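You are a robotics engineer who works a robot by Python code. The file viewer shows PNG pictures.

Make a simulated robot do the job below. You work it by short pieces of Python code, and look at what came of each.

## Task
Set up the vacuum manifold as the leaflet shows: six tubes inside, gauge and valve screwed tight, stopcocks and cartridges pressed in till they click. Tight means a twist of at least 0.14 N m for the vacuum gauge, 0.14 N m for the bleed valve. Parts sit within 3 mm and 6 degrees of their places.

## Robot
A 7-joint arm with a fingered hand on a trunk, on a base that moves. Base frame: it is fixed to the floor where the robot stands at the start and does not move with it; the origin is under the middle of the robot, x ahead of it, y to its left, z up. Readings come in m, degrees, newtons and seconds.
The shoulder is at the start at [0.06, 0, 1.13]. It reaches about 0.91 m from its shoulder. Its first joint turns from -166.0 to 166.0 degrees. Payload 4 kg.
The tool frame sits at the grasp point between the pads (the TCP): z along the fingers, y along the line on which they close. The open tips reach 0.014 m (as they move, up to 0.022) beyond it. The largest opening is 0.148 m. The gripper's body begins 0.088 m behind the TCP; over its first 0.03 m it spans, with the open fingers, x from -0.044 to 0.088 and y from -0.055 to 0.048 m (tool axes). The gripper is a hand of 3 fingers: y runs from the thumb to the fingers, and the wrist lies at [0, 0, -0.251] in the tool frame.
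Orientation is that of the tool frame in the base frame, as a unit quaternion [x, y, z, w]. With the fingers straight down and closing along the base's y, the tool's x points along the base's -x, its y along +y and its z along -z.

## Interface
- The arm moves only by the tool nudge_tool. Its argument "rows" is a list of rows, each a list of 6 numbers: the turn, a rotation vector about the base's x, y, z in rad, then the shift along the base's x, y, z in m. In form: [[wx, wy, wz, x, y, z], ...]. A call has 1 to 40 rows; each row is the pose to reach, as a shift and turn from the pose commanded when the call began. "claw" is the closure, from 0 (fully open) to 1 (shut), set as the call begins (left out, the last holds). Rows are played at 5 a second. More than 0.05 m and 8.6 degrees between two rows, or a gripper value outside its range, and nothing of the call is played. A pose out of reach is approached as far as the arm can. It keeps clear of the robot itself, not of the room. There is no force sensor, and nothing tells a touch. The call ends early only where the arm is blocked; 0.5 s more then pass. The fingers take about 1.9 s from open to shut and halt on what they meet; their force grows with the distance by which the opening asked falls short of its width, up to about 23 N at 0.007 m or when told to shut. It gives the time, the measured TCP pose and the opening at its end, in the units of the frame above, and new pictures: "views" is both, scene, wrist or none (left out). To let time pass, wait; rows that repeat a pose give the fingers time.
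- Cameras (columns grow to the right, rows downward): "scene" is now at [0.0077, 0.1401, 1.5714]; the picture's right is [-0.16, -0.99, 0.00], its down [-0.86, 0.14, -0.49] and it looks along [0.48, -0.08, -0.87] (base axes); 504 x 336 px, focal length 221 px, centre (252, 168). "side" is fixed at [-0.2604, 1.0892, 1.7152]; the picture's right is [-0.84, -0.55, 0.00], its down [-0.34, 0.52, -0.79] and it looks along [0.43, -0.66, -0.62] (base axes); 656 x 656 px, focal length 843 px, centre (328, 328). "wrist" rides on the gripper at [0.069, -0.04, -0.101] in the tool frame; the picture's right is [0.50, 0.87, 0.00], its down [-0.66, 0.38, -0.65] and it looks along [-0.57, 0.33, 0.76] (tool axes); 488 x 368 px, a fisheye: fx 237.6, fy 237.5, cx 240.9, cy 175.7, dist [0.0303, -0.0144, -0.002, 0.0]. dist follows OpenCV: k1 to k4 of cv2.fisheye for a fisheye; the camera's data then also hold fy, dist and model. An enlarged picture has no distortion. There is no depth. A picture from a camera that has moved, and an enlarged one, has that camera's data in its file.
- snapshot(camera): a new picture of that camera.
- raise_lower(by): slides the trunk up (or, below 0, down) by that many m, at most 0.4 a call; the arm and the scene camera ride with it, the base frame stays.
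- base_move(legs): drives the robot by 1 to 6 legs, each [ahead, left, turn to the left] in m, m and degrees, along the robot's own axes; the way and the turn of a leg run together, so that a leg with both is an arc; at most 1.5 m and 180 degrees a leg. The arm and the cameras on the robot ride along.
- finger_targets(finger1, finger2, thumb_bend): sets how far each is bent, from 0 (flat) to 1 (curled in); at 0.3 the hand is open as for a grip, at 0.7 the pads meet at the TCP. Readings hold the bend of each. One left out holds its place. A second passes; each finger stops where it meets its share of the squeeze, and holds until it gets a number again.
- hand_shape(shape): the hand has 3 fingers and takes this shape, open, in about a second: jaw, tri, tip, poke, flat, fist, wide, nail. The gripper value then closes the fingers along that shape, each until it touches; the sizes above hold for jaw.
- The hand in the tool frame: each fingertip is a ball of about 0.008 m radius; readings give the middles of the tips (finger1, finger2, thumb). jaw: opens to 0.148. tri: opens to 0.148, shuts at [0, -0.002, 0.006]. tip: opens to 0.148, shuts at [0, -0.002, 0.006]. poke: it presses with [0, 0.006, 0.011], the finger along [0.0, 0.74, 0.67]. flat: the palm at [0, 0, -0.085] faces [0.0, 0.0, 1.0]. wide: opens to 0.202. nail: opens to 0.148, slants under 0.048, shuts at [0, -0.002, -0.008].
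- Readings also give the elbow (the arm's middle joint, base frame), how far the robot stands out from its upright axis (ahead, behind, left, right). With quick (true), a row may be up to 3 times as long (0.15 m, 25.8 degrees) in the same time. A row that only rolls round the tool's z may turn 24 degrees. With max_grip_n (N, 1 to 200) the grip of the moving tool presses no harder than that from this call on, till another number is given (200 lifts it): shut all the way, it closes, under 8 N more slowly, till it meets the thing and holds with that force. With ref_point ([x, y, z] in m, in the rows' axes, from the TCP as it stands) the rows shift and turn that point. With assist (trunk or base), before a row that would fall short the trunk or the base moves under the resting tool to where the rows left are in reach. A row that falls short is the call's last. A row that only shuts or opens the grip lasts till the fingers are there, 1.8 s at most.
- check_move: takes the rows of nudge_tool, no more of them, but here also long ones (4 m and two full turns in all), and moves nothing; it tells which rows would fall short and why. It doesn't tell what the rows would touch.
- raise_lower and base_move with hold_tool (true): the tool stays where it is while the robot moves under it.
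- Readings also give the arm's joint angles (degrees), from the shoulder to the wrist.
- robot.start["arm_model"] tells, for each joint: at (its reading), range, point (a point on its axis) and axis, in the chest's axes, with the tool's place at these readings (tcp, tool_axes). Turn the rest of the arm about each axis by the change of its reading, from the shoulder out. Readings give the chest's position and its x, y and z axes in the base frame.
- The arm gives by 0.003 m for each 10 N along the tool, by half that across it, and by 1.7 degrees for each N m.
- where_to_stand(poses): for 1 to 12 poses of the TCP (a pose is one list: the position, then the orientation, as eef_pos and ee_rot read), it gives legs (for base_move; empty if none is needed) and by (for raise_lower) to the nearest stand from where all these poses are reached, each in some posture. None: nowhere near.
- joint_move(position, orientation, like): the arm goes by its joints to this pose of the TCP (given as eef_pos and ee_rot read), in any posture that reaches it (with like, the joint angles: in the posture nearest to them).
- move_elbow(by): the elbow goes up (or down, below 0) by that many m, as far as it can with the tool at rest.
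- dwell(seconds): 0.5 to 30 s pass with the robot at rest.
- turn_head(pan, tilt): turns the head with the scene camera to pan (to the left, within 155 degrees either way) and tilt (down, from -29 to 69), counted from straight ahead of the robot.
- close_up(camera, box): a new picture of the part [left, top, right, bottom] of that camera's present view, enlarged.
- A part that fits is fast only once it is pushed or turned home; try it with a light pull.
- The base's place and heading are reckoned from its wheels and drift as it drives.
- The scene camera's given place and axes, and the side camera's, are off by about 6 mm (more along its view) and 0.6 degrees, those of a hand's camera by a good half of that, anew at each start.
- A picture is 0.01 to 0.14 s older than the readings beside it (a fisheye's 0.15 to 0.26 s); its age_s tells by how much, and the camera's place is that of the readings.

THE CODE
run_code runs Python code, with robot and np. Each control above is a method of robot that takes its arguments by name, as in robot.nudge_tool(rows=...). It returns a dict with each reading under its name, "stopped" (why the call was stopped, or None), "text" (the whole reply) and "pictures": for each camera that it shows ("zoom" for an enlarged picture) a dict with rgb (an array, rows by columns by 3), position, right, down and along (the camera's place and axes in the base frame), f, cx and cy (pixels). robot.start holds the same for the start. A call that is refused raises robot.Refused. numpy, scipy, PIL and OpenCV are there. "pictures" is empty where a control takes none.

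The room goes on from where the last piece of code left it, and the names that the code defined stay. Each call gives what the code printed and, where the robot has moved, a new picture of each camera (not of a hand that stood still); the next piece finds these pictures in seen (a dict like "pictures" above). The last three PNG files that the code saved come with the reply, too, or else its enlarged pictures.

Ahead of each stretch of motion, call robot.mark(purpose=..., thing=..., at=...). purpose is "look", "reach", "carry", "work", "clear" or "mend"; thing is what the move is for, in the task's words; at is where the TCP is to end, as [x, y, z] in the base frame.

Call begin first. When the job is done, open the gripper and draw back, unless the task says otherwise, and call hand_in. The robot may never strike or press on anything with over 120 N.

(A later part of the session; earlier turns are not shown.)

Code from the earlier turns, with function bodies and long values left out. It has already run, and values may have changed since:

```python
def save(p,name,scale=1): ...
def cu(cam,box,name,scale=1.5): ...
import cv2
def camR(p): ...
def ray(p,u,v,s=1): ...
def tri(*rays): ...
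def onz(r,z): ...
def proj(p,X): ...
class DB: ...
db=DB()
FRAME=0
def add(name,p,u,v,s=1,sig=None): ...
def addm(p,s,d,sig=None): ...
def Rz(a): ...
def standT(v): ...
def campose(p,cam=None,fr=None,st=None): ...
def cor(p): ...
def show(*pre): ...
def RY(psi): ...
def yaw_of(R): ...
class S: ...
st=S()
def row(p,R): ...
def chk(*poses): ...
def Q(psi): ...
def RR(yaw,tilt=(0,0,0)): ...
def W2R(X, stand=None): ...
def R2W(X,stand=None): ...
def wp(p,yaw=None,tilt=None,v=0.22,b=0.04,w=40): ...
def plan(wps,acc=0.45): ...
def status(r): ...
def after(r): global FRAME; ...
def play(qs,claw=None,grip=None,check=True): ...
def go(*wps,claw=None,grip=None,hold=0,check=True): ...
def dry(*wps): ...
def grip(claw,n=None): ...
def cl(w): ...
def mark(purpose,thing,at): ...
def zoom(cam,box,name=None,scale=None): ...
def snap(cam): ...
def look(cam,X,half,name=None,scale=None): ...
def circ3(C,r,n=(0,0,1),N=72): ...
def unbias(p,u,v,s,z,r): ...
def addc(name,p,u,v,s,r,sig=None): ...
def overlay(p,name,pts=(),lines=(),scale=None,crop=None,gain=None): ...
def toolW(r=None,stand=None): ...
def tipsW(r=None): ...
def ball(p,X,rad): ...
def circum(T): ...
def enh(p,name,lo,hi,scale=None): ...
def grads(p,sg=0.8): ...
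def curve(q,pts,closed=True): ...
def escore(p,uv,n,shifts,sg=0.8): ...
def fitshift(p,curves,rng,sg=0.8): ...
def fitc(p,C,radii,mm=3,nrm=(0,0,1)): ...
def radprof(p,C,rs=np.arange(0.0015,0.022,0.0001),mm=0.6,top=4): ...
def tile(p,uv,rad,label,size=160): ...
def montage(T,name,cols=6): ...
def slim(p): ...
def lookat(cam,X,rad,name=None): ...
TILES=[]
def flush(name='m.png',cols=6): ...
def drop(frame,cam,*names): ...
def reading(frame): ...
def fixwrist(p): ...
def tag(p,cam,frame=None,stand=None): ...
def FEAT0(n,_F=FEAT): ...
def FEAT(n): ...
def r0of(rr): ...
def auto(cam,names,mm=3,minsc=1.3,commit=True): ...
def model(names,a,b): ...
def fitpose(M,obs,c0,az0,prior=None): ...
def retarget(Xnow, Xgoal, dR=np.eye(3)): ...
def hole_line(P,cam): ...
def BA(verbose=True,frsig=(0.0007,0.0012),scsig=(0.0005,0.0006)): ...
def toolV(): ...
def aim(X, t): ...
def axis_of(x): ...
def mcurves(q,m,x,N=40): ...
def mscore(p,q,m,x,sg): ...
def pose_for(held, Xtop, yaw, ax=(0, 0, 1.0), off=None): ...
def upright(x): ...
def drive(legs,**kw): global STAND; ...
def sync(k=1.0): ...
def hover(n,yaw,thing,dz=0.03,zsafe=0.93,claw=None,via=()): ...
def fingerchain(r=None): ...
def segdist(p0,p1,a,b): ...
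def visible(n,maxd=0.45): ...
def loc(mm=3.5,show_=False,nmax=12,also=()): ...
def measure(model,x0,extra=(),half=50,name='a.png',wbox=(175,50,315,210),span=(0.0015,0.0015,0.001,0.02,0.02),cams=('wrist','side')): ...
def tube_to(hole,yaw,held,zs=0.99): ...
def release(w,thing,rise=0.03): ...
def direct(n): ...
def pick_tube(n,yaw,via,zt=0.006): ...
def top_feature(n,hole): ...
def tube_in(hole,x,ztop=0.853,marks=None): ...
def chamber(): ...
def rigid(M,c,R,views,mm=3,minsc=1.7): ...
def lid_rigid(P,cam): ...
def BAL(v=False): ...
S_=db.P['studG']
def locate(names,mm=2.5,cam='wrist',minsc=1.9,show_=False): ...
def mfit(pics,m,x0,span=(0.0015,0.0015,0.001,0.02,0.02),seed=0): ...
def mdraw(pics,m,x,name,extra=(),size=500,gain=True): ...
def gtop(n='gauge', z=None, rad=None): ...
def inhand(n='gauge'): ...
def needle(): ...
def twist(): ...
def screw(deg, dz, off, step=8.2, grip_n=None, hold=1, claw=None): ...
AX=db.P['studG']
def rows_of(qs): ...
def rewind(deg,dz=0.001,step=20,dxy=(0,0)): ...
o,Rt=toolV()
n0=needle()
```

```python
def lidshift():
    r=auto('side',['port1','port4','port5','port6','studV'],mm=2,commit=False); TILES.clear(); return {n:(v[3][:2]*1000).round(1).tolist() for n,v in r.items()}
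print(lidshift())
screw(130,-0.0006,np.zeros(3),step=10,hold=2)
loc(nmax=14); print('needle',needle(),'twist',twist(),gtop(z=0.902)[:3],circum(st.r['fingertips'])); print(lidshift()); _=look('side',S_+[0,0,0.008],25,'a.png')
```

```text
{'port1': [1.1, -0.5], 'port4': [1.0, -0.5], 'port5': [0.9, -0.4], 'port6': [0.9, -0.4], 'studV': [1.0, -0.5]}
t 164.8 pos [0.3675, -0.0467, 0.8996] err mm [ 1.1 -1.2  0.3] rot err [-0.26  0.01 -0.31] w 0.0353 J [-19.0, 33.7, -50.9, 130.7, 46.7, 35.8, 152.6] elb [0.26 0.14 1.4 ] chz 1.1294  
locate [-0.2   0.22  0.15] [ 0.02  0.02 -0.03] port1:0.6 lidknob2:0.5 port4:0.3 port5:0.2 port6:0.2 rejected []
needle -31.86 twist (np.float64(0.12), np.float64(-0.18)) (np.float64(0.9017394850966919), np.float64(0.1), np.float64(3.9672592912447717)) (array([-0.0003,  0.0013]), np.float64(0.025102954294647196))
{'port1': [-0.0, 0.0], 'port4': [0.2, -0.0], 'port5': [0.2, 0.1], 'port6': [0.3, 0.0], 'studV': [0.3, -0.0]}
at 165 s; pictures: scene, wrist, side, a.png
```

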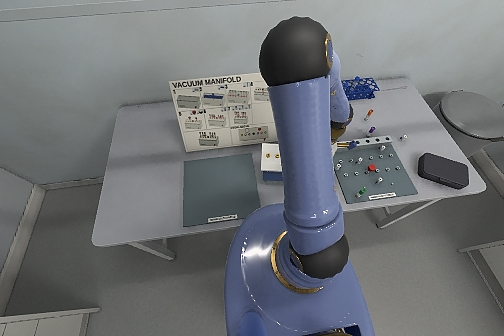

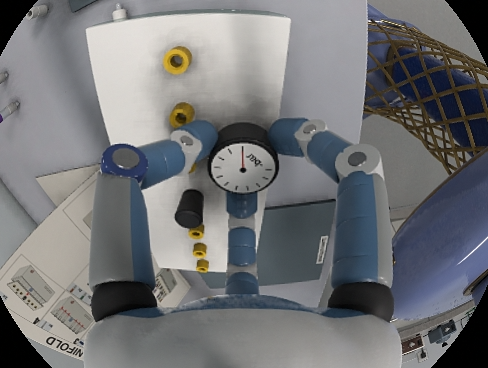

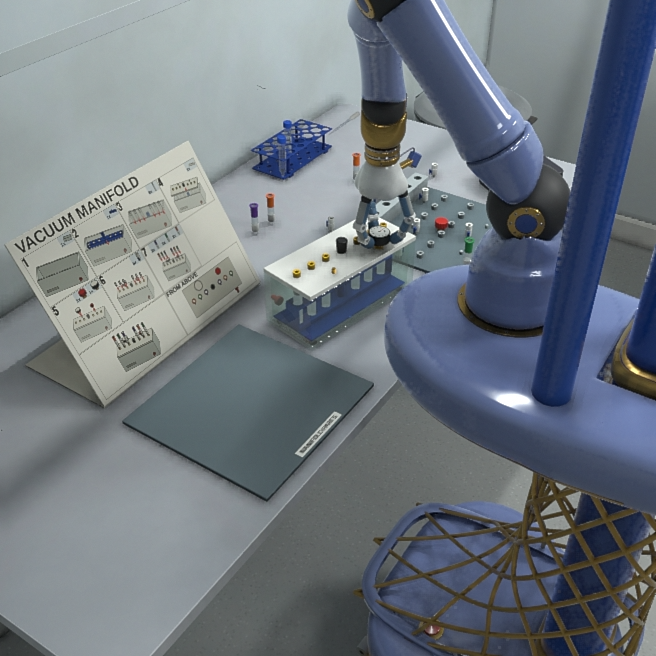

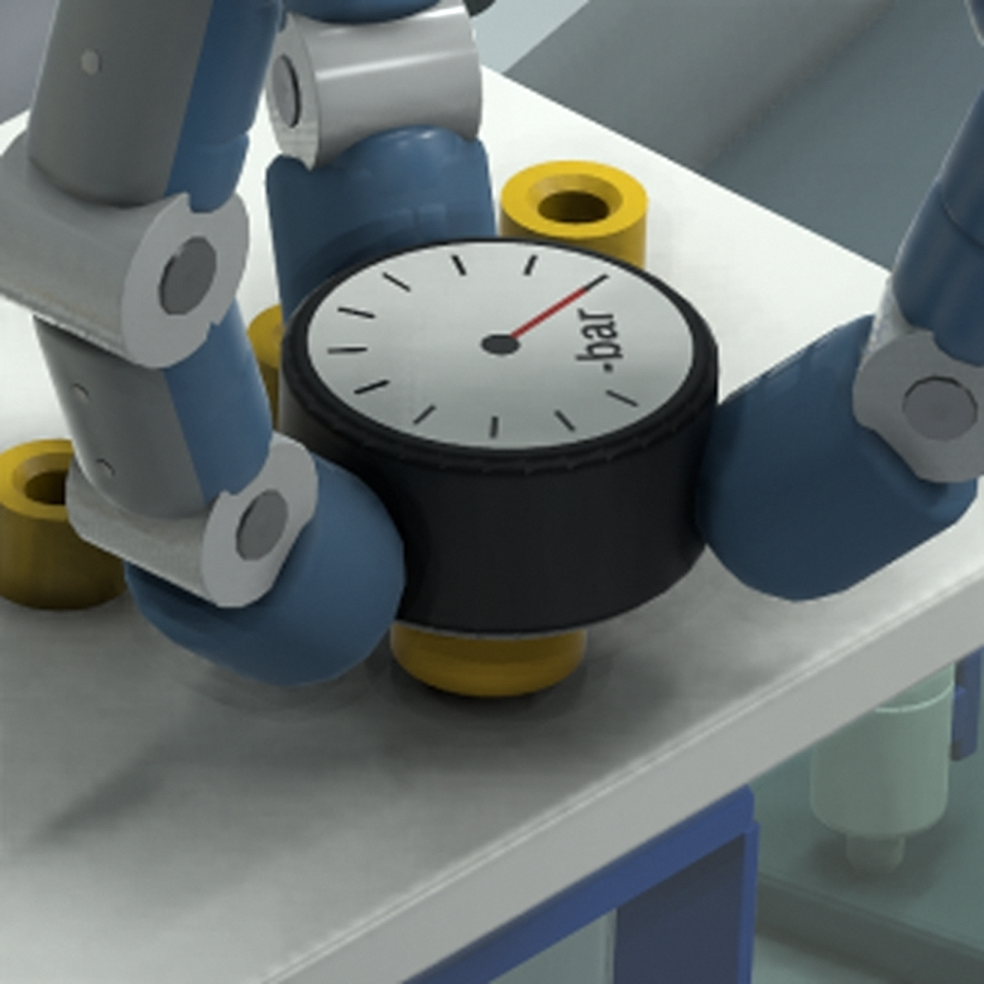

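```python
grip(cl(0.052),200); rewind(330,dz=0.0012,dxy=(-0.0006,-0.0004))
grip(1.0,10); print('needle',needle(),circum(st.r['fingertips']))
screw(150,-0.0014,np.zeros(3),step=10,hold=2)
loc(nmax=14); print('needle',needle(),'twist',twist(),gtop(z=0.902)[:3],circum(st.r['fingertips'])); print(lidshift()); _=look('side',S_+[0,0,0.008],25,'a.png')
```

```text
t 166.2 pos [0.3665, -0.0445, 0.9007] err mm [0.1 1.  1.4] rot err [-0.2   0.16  0.16] w 0.0515 J [-18.9, 33.7, -50.7, 130.7, 46.7, 35.9, 152.4] elb [0.26 0.14 1.4 ] chz 1.1294  
t 170.5 pos [0.3675, -0.0443, 0.9006] err mm [1.3 1.  0.1] rot err [0.11 0.02 0.15] w 0.0508 J [51.8, 26.3, 30.0, 130.5, -26.9, 29.1, -110.9] elb [ 0.18 -0.03  1.42] chz 1.1294  
t 171.8 pos [0.3663, -0.0441, 0.8993] err mm [ 0.1  1.2 -1.2] rot err [0.11 0.02 0.04] w 0.0357 J [51.7, 26.4, 29.9, 130.5, -26.9, 29.0, -110.7] elb [ 0.18 -0.03  1.42] chz 1.1293  
needle -61.94 (array([ 0.0012, -0.0004]), np.float64(0.024869116223710533))
t 175.5 pos [0.3661, -0.0458, 0.8993] err mm [-0.1 -0.5  0.2] rot err [ 0.15 -0.06  0.05] w 0.0362 J [18.2, 23.6, -8.0, 130.7, 7.4, 26.2, 7.5] elb [0.22 0.04 1.42] chz 1.1294  
locate [ 0.44 -1.14  0.17] [ 0.12 -0.04  0.01] port1:0.6 lidknob2:0.1 gre1:0.7 kb2:0.3 sc4:0.2 sc1:0.4 kb3:0.6 valve:0.7 rejected [('ka2', 9.4)]
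needle -62.51 twist (np.float64(-0.03), np.float64(0.03)) (np.float64(0.901138752437778), np.float64(0.0), np.float64(4.0122173799283525)) (array([0.0003, 0.0004]), np.float64(0.025193226991427297))
{'port1': [0.0, 0.2], 'port4': [-0.2, 0.2], 'port5': [-0.3, 0.3], 'port6': [-0.3, 0.3], 'studV': [-0.2, 0.1]}
at 176 s; pictures: scene, wrist, side, a.png
```

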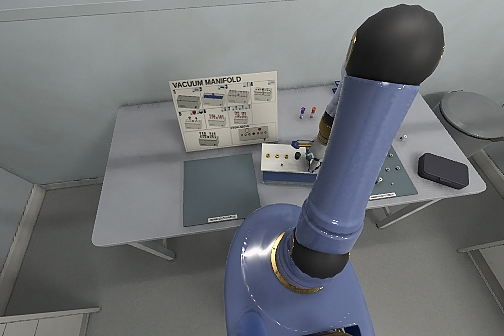

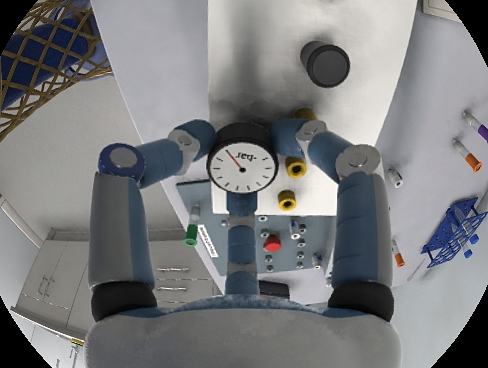

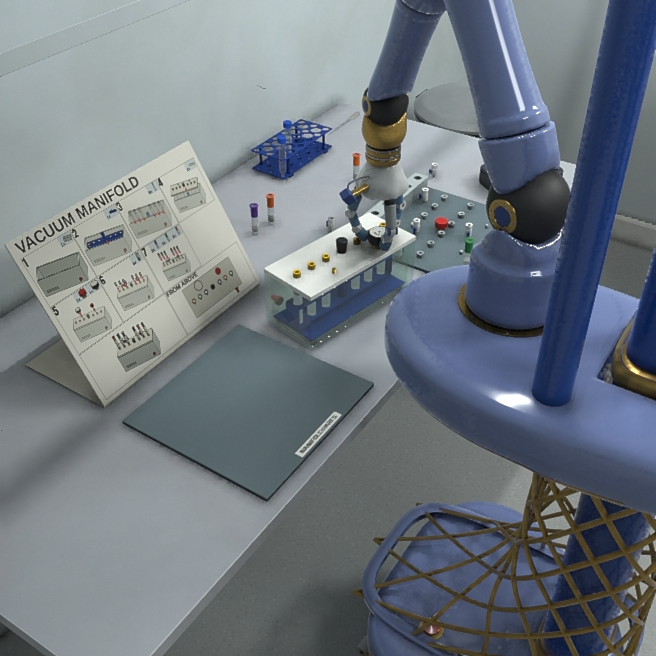

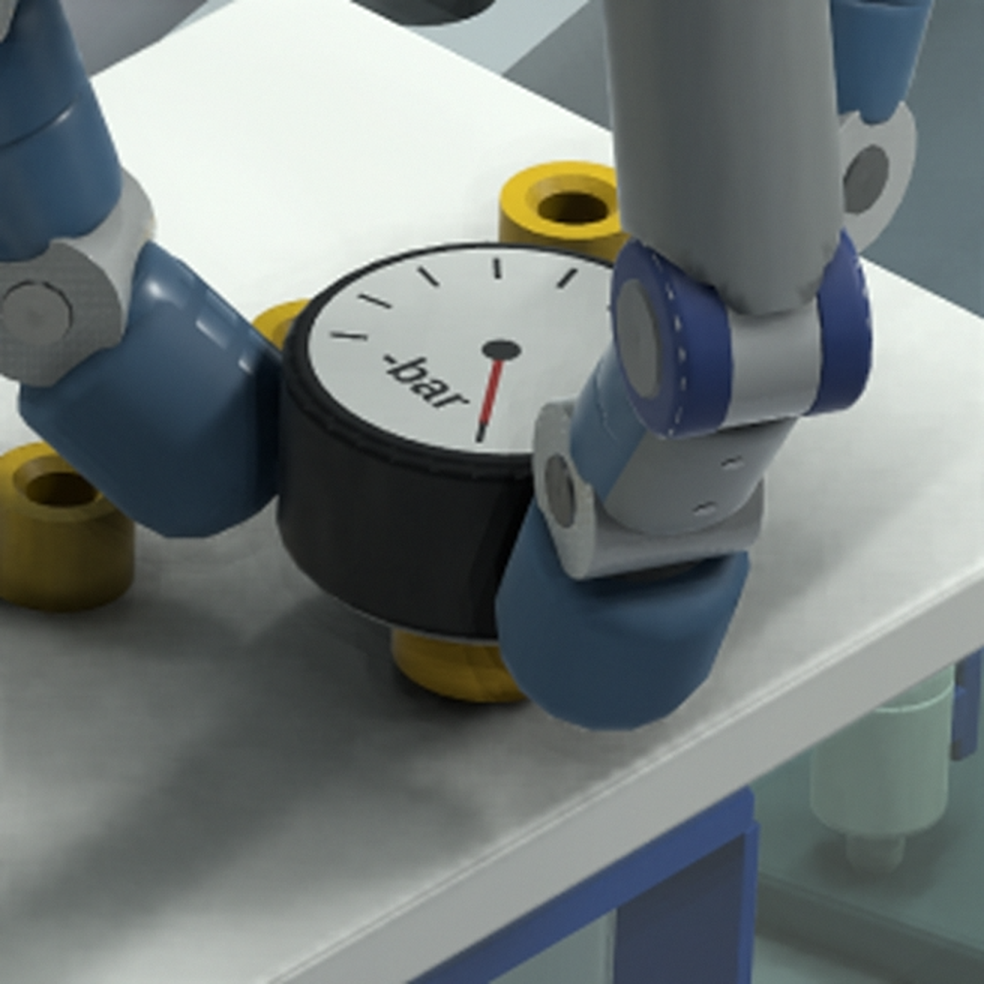

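```python
def rep(): 
    loc(nmax=14); print('needle',needle(),'twist',twist(),gtop(z=0.901)[:3],circum(st.r['fingertips'])); print(lidshift()); look('side',S_+[0,0,0.008],25,'a.png')
screw(90,-0.0002,np.zeros(3),step=9,hold=2); rep()
```

```text
t 178.2 pos [0.3656, -0.0441, 0.8987] err mm [-0.6  1.2 -0.2] rot err [-0.03  0.25  0.01] w 0.0366 J [-2.3, 26.7, -31.0, 130.7, 28.2, 29.0, 78.9] elb [0.24 0.09 1.42] chz 1.1294  
locate [-0.39 -0.62  0.55] [ 0.05 -0.04 -0.02] port1:1.1 lidknob2:0.9 port4:0.4 studV:0.4 port5:0.5 port6:0.7 sc5:0.6 gre1:0.8 kb2:0.2 ka2:1.0 valve:1.5 kb4:0.6 rejected []
needle -63.21 twist (np.float64(-0.17), np.float64(-0.16)) (np.float64(0.9009504217014446), np.float64(0.1), np.float64(4.436664378652355)) (array([ 0.0013, -0.0008]), np.float64(0.02560317114020296))
{'port1': [-0.5, 5.2], 'port4': [0.0, 0.2], 'port5': [-0.1, 0.2], 'port6': [-0.1, 0.2], 'studV': [0.1, 0.0]}
at 178 s; pictures: scene, wrist, side, a.png
```

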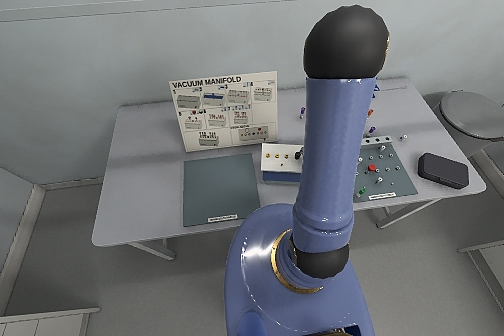

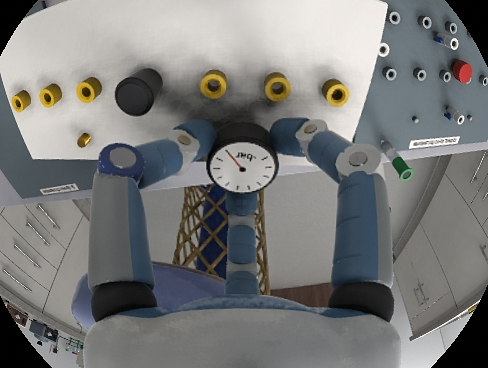

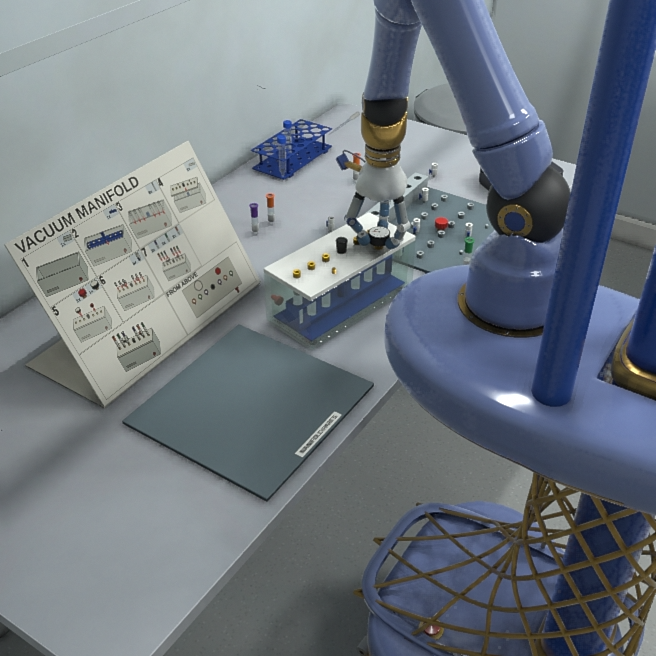

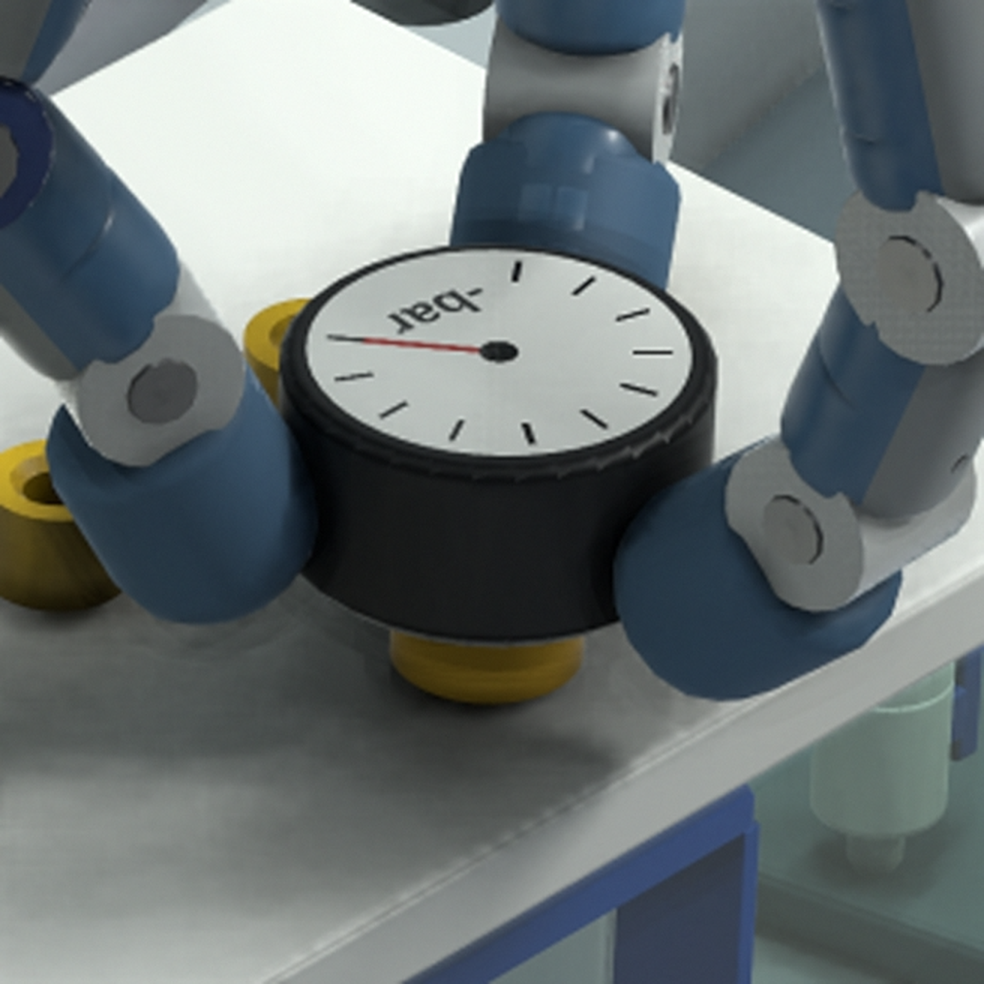

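```python
screw(95,-0.0002,np.zeros(3),step=9,hold=2); rep()
```

```text
t 181.3 pos [0.3672, -0.0435, 0.8988] err mm [1.  1.8 0.1] rot err [ 0.19 -0.17  0.03] w 0.0376 J [-19.4, 34.6, -51.8, 130.7, 48.9, 36.7, 155.3] elb [0.27 0.14 1.39] chz 1.1294  
locate [0.89 0.22 0.26] [ 0.02  0.04 -0.02] lidknob2:0.4 port4:0.2 port5:0.1 port6:0.4 rejected []
needle -63.47 twist (np.float64(-0.02), np.float64(0.01)) (np.float64(0.9011071301004099), np.float64(0.1), np.float64(4.174603258515396)) (array([ 0.0009, -0.0011]), np.float64(0.025227104668543214))
{'port1': [-0.2, -1.0], 'port4': [0.6, -1.2], 'port5': [0.8, -1.2], 'port6': [0.9, -1.1], 'studV': [0.7, -1.0]}
at 181 s; pictures: scene, wrist, side, a.png
```

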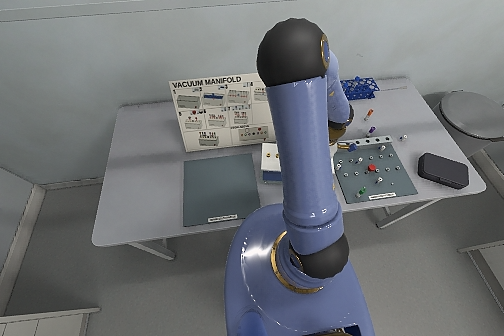

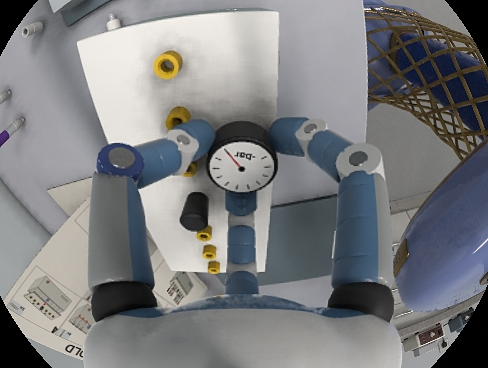

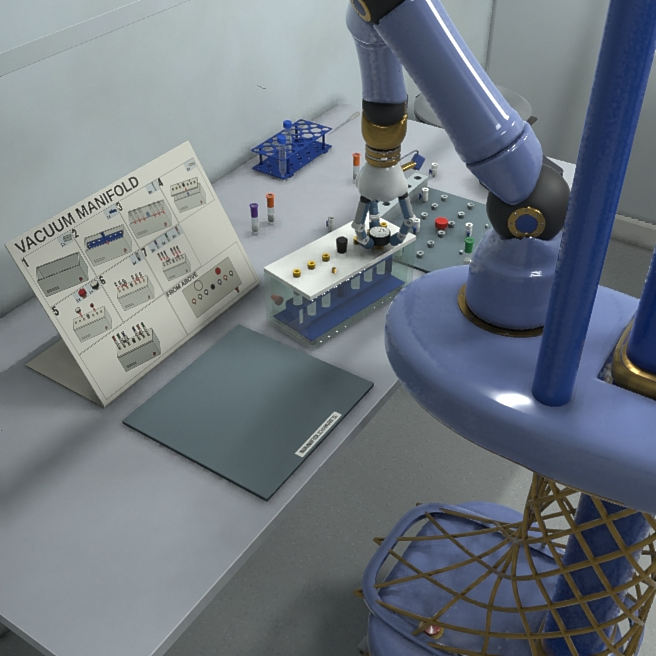

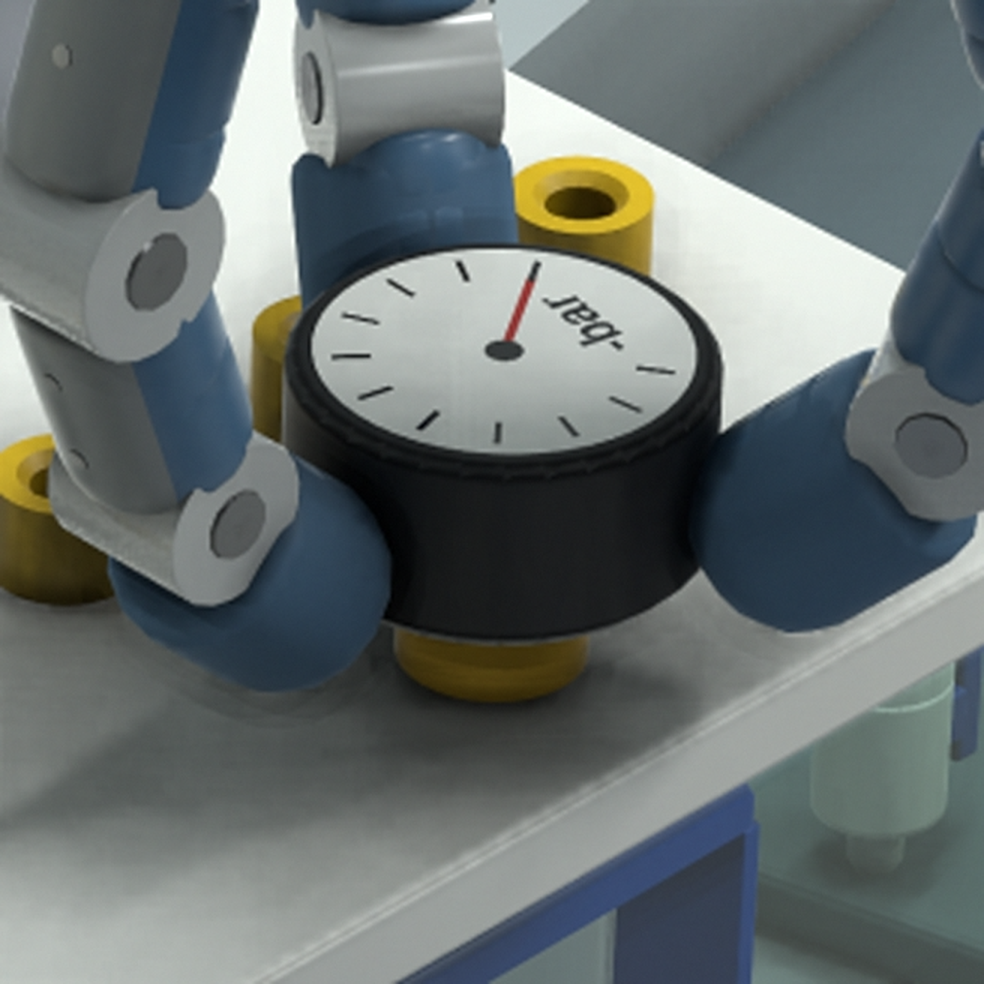

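```python
drop(FRAME,'wrist')
grip(cl(0.052),200); rewind(250,dz=0.0015,dxy=(-0.0002,-0.0006))
grip(1.0,10); print('needle',needle(),circum(st.r['fingertips']),lidshift())
screw(90,-0.001,np.zeros(3),step=9,hold=2); rep(); drop(FRAME,'wrist')
```

```text
t 182.5 pos [0.3673, -0.0433, 0.8989] err mm [1.1 2.  0.2] rot err [ 0.24 -0.27  0.03] w 0.0512 J [-19.4, 34.6, -51.8, 130.7, 48.8, 36.7, 155.3] elb [0.27 0.14 1.39] chz 1.1294  
t 186.0 pos [0.367, -0.0452, 0.8995] err mm [ 0.4  0.3 -0.7] rot err [ 0.    0.   -0.09] w 0.0513 J [32.7, 23.5, 8.2, 130.6, -7.2, 26.3, -44.0] elb [0.2  0.01 1.42] chz 1.1294  
t 187.2 pos [0.3672, -0.0454, 0.8992] err mm [ 0.6  0.1 -1. ] rot err [ 0.    0.   -0.09] w 0.0352 J [32.7, 23.5, 8.1, 130.6, -7.1, 26.3, -43.9] elb [0.2  0.02 1.42] chz 1.1293  
needle -172.46 (array([-0.0002, -0.    ]), np.float64(0.025572042435343004)) {'port1': [-0.1, -0.9], 'port4': [0.7, -1.1], 'port5': [0.8, -1.0], 'port6': [1.0, -1.0], 'studV': [0.8, -0.9]}
t 190.1 pos [0.366, -0.0443, 0.8997] err mm [-0.6  1.2  0.5] rot err [0.   0.   0.18] w 0.0355 J [12.0, 24.2, -14.7, 130.6, 13.4, 26.6, 27.1] elb [0.22 0.06 1.42] chz 1.1294  
locate [0.45 0.03 0.5 ] [0.01 0.02 0.07] port1:0.2 blk1:0.2 kb2:0.2 blk2:0.2 sc1:0.3 kb3:0.5 sc6:0.2 blk3:0.0 blk4:0.3 rejected []
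needle -176.7 twist (np.float64(-0.09), np.float64(0.1)) (np.float64(0.9005103950196842), np.float64(0.2), np.float64(2.185684099743562)) (array([ 0.001 , -0.0002]), np.float64(0.025433822537343265))
{'port1': [-0.0, -0.3], 'port4': [1.0, -0.4], 'port5': [1.2, -0.4], 'port6': [1.4, -0.4], 'studV': [1.2, -0.2]}
at 190 s; pictures: scene, wrist, side, a.png
```

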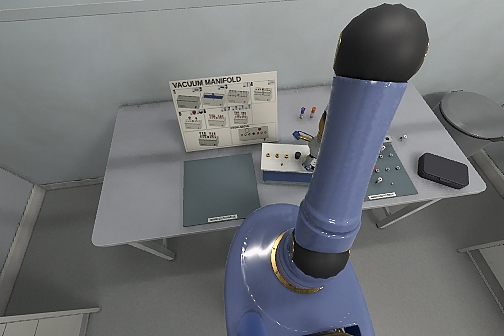

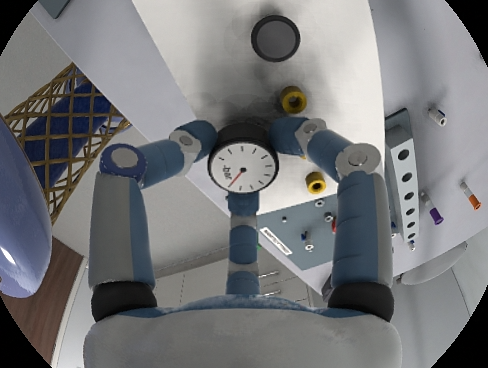

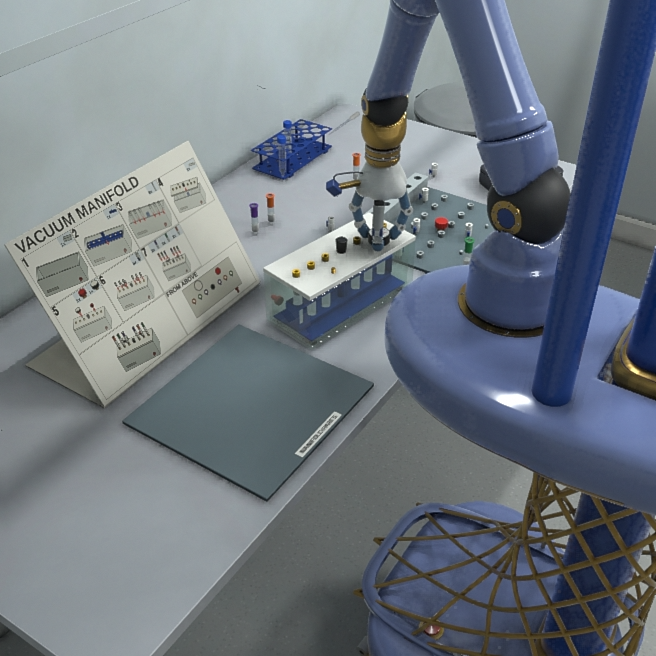

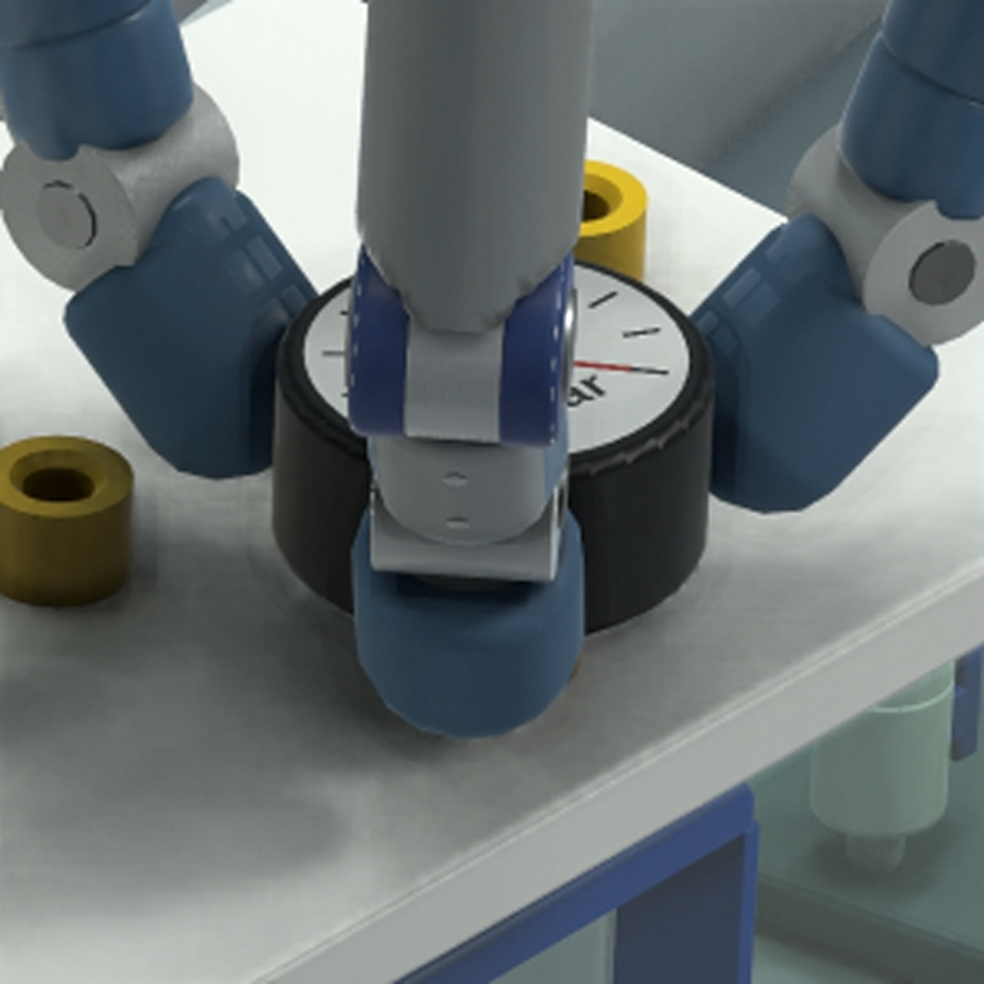

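```python
def chshift():
    p=look('side',db.P['ch4']-[0,0,0.05],50); return p
c_before=look('side',db.P['foot4'],20)
screw(40,0,np.zeros(3),step=6,hold=2); rep(); drop(FRAME,'wrist')
c_after=look('side',db.P['foot4'],20); print(cv2.phaseCorrelate(c_before['rgb'].mean(2),c_after['rgb'].mean(2)))
```

```text
t 192.3 pos [0.3662, -0.0445, 0.8997] err mm [-0.4  1.   0.5] rot err [0.24 0.08 0.3 ] w 0.0344 J [3.4, 25.6, -24.7, 130.3, 22.7, 28.3, 58.3] elb [0.23 0.08 1.42] chz 1.1294  
locate [-0.45 -0.56  1.07] [ 0.06  0.05 -0.03] port3:0.5 port1:0.6 lidknob2:0.4 studV:1.9 port5:0.7 kb2:0.8 sc4:0.6 kb3:0.3 sc6:0.5 ka4:0.4 rejected []
needle 156.9 twist (np.float64(0.03), np.float64(0.33)) (np.float64(0.9004184177543791), np.float64(0.2), np.float64(4.117837912096379)) (array([-0.0005, -0.0003]), np.float64(0.025277587317022055))
{'port1': [0.0, -0.3], 'port4': [1.0, -0.5], 'port5': [1.2, -0.4], 'port6': [1.4, -0.5], 'studV': [1.1, -0.3]}
((0.5027573175137263, 0.49668055043372306), 0.9222771067068191)
at 192 s; pictures: scene, wrist, side, a.png
```

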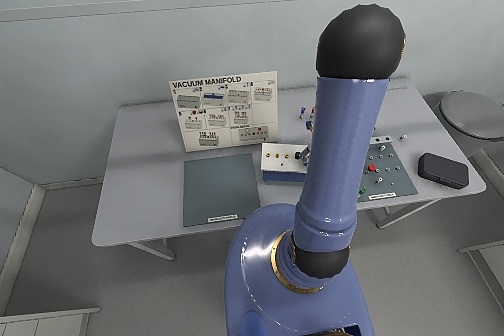

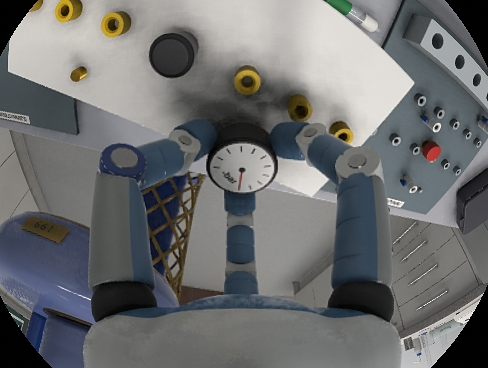

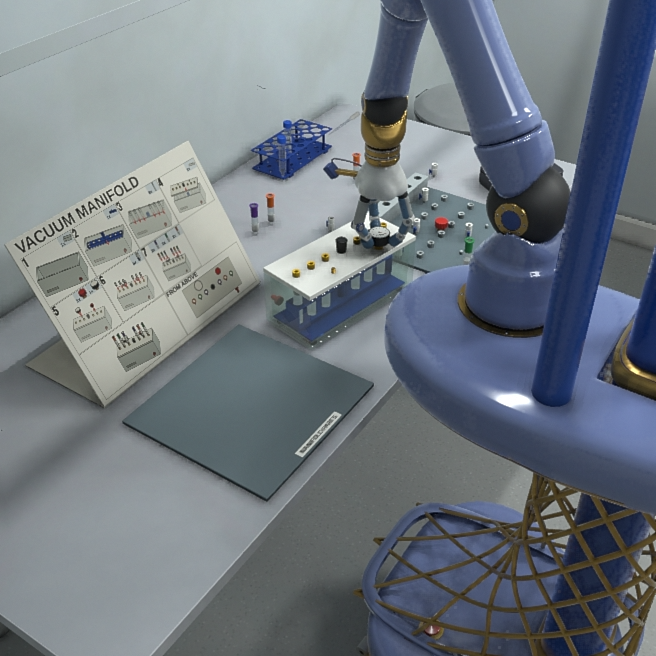

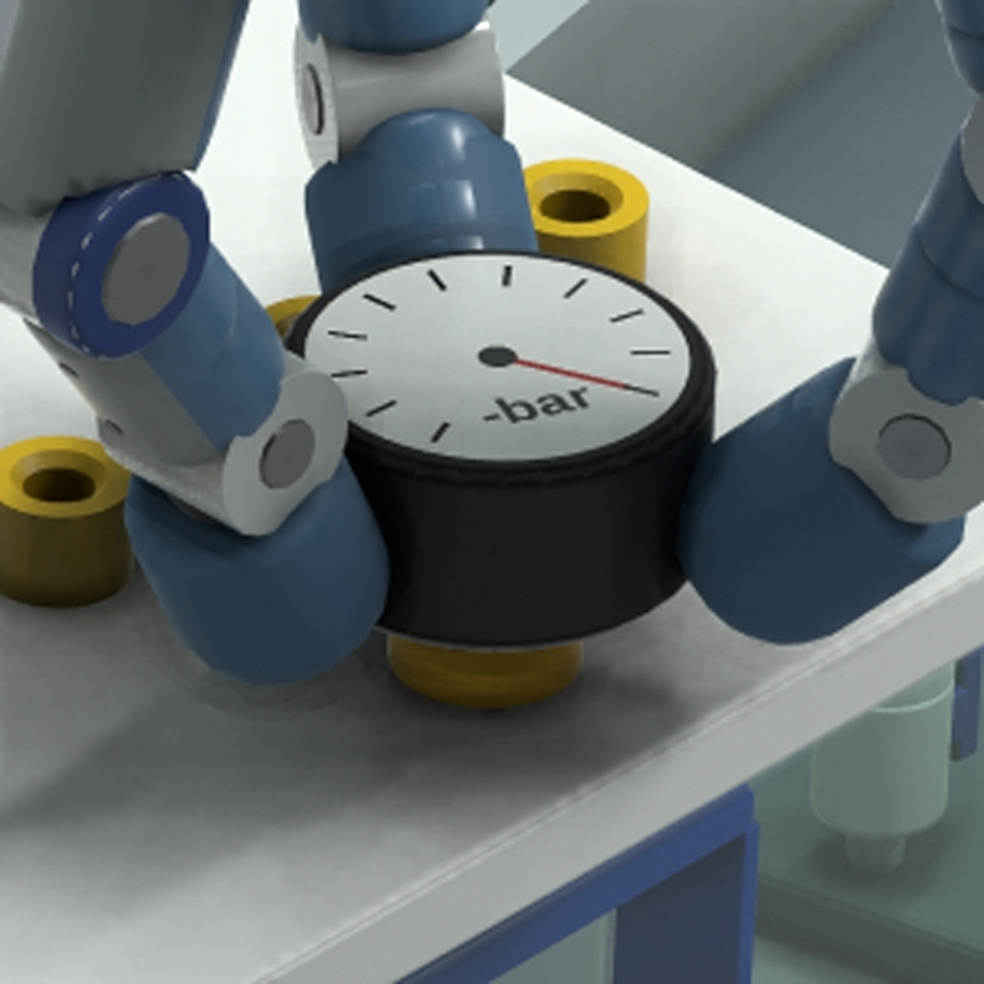

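```python
TRAY=['sc5','kb1','kb2','kb3','kb4','sc4','sc6','ka1','ka2','ka4','blk1','blk2','blk3','valve','sc1']
def twist2():
    db.fr.pop(('wrist',FRAME),None); locate([n for n in TRAY if visible(n,0.5)]+[],mm=3); t=twist(); drop(FRAME,'wrist'); return t
print(twist2())
screw(20,0,np.zeros(3),step=3,hold=0,grip_n=18,claw=1.0); print('needle',needle(),twist2(),lidshift(),circum(st.r['fingertips']))
c_after=look('side',db.P['foot4'],20); print(cv2.phaseCorrelate(c_before['rgb'].mean(2),c_after['rgb'].mean(2))); _=look('side',S_+[0,0,0.008],25,'a.png')
```

```text
locate [ 0.07 -0.75  0.83] [ 0.07 -0.04  0.01] kb1:0.5 kb2:0.4 kb3:0.4 sc4:0.4 sc6:0.3 ka2:0.2 ka4:0.1 blk1:0.1 blk2:0.3 valve:0.4 rejected [('kb4', 9.5)]
(np.float64(-0.06), np.float64(0.24))
t 194.2 pos [0.367, -0.0441, 0.8982] err mm [ 0.4  1.4 -1. ] rot err [0.03 0.11 0.81] w 0.0346 J [-1.2, 26.4, -29.7, 130.6, 27.1, 28.9, 74.0] elb [0.23 0.09 1.42] chz 1.1293  
locate [-1.58 -2.78 -0.12] [ 0.03 -0.02 -0.05] ka1:0.3 rejected [('sc5', 7.1)]
needle 138.58 (np.float64(-0.21), np.float64(0.6)) {'port1': [-0.2, -0.4], 'port4': [0.9, -0.6], 'port5': [1.2, -0.5], 'port6': [1.4, -0.6], 'studV': [1.2, -0.4]} (array([0.001 , 0.0009]), np.float64(0.02482567108464861))
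((0.4887554335988966, 0.48336369107170185), 0.8836088326512299)
at 194 s; pictures: scene, wrist, side, a.png
```

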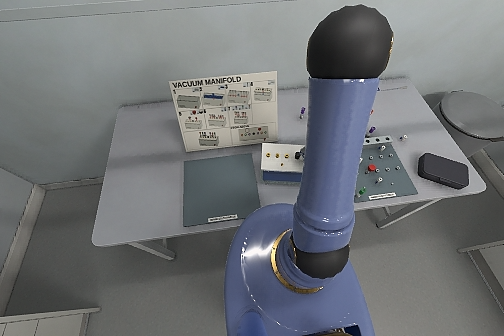

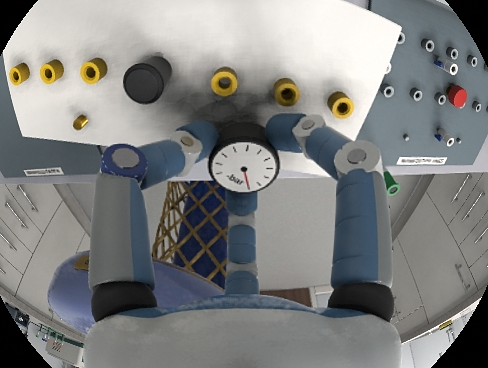

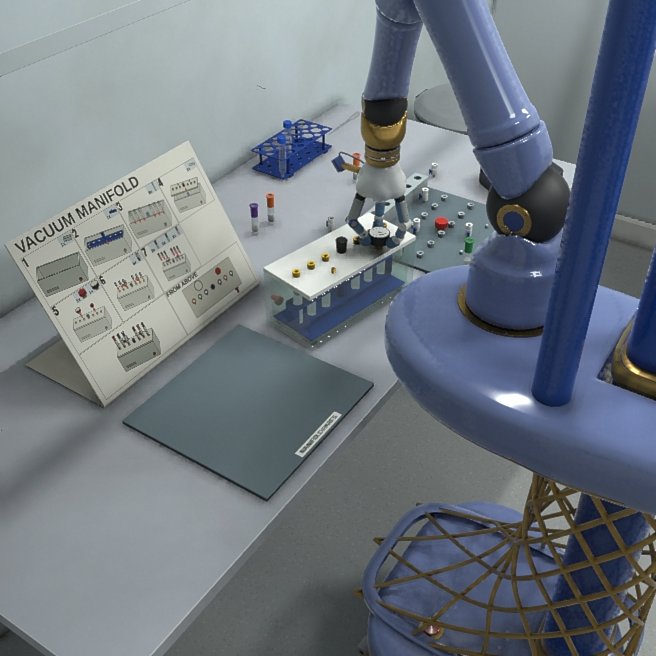

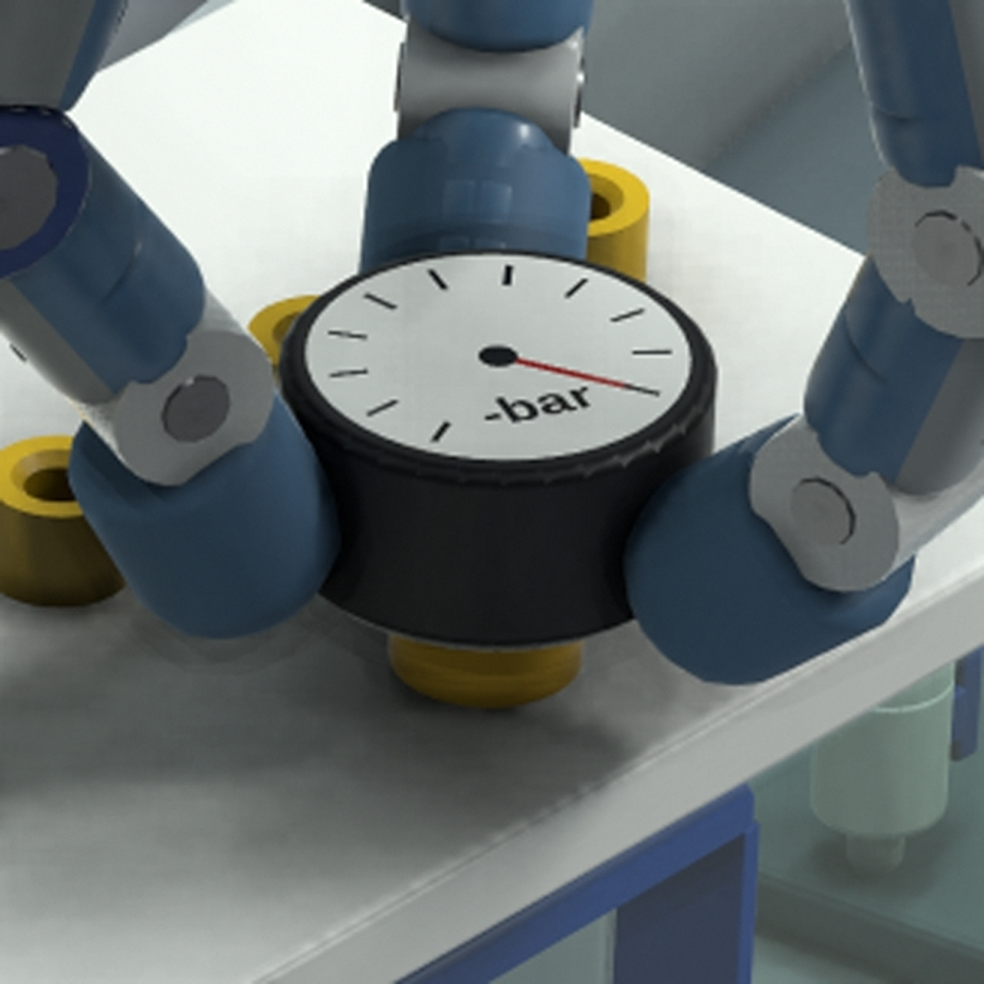

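```python
mark('clear','vacuum gauge',st.p); play(np.array([np.r_[st.p,st.yaw,st.tilt]]*2),cl(0.05),200,False); print(st.yaw,twist2(),lidshift())
def handcaps(w):
    rt=w/2+0.008; k=(rt-0.014)/0.018; al=np.radians(52-15*k); out=[]
    for az in (30,150,-90):
        e=np.array([np.cos(np.radians(az)),np.sin(np.radians(az)),0]); z=np.array([0,0,1.])
        A=e*(rt+0.001)+z*0.011; B=A+0.014*(e*np.sin(al)-z*np.cos(al)); D=e*(rt+0.018-0.007*k)-z*(0.006+0.004*k); Pp=e*(0.0458+0.012*k)-z*0.038; K=e*0.037-z*0.088
        out+=[(A,B,0.0097),(D,Pp,0.0095),(Pp,K,0.011)]
    out+=[(np.array([0,0,-0.125]),np.array([0,0,-0.2]),0.045),(np.array([0.03,-0.017,-0.11]),np.array([0.075,-0.043,-0.11]),0.016)]
    for az in (30,150,-90): e=np.array([np.cos(np.radians(az)),np.sin(np.radians(az)),0]); out.append((e*0.034+[0,0,-0.098],e*0.02+[0,0,-0.12],0.018))
    return out
def clearance(p,R,w,obs):
    s=np.linspace(0,1,10)[:,None]; caps=handcaps(w); P=np.concatenate([a+(b-a)*s for a,b,r in caps]); rad=np.repeat([r for a,b,r in caps],10); P=np.array(p)+P@R.T; best=(9,None)
    for n,(X,r) in obs.items():
        dr=np.hypot(P[:,0]-X[0],P[:,1]-X[1])-r; dz=P[:,2]-X[2]; d=np.where((dr<0)&(dz<0),np.maximum(dr,dz),np.hypot(np.maximum(dr,0),np.maximum(dz,0)))-rad
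        if d.min()<best[0]: best=(d.min(),n)
    return best
db.P['ka3']=(db.P['ka2']+db.P['ka4'])/2; db.P['ka5']=(db.P['ka4']+db.P['ka6'])/2
OBS={n:(db.P[n],0.007) for n in ['ka%d'%i for i in range(1,7)]+['kb%d'%i for i in range(1,7)]+['sc%d'%i for i in range(1,7)]}
OBS.update({n:(db.P[n],0.0097) for n in('gre1','pur1','pur2','ora1','ora2')})
for k in np.linspace(-0.1,1.1,25): OBS['blk%.2f'%k]=(db.P['blk1']+(db.P['blk6']-db.P['blk1'])*k,0.018)
for y in range(-120,1,6): print(y,['%.1f %s'%(c[0]*1000,c[1]) for c in [clearance(db.P['valve']+[0,0,0.0035],RY(y),w,OBS) for w in(0.038,0.024)]])
```

```text
t 195.5 pos [0.3659, -0.0451, 0.8987] err mm [-0.7  0.4 -0.5] rot err [ 0.14  0.07 -0.17] w 0.0494 J [-1.4, 26.4, -29.9, 130.6, 27.3, 29.0, 74.7] elb [0.24 0.09 1.42] chz 1.1294  
locate [-0.7  -0.58  0.03] [ 0.01 -0.01 -0.  ] sc5:0.3 kb1:0.6 kb2:0.3 kb3:0.7 kb4:0.1 sc4:0.6 sc6:0.1 ka1:1.2 ka2:0.3 valve:0.4 rejected []
-215.0 (np.float64(0.03), np.float64(-0.14)) {'port1': [-1.6, 4.5], 'port4': [0.9, -0.7], 'port5': [1.1, -0.7], 'port6': [1.3, -0.7], 'studV': [1.1, -0.5]}
-120 ['-1.4 kb4', '-1.4 kb3']
-114 ['0.7 kb4', '0.2 kb3']
-108 ['0.4 sc4', '2.0 kb3']
-102 ['-0.3 sc4', '3.0 sc4']
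-96 ['0.3 sc4', '3.5 sc4']
-90 ['2.3 sc4', '5.1 sc4']
-84 ['5.3 sc4', '5.1 kb3']
-78 ['5.7 kb3', '3.2 kb3']
-72 ['3.4 kb3', '1.3 kb3']
-66 ['1.3 kb3', '-0.4 kb3']
-60 ['-0.7 kb3', '-1.9 kb3']
-54 ['-2.4 kb3', '-3.0 kb3']
-48 ['-3.4 kb3', '-3.5 kb3']
-42 ['-3.6 kb4', '-3.6 kb3']
-36 ['-3.6 kb4', '-3.6 kb4']
-30 ['-3.6 kb4', '-3.6 kb4']
-24 ['-3.6 kb4', '-3.6 kb4']
-18 ['-3.6 kb4', '-3.6 kb4']
-12 ['-3.6 kb4', '-3.4 kb3']
-6 ['-3.0 kb4', '-2.7 kb3']
0 ['-1.4 kb4', '-1.4 kb3']
at 196 s; pictures: scene, wrist, side, 1287_zoom.png, 1288_zoom.png, 1289_zoom.png
```

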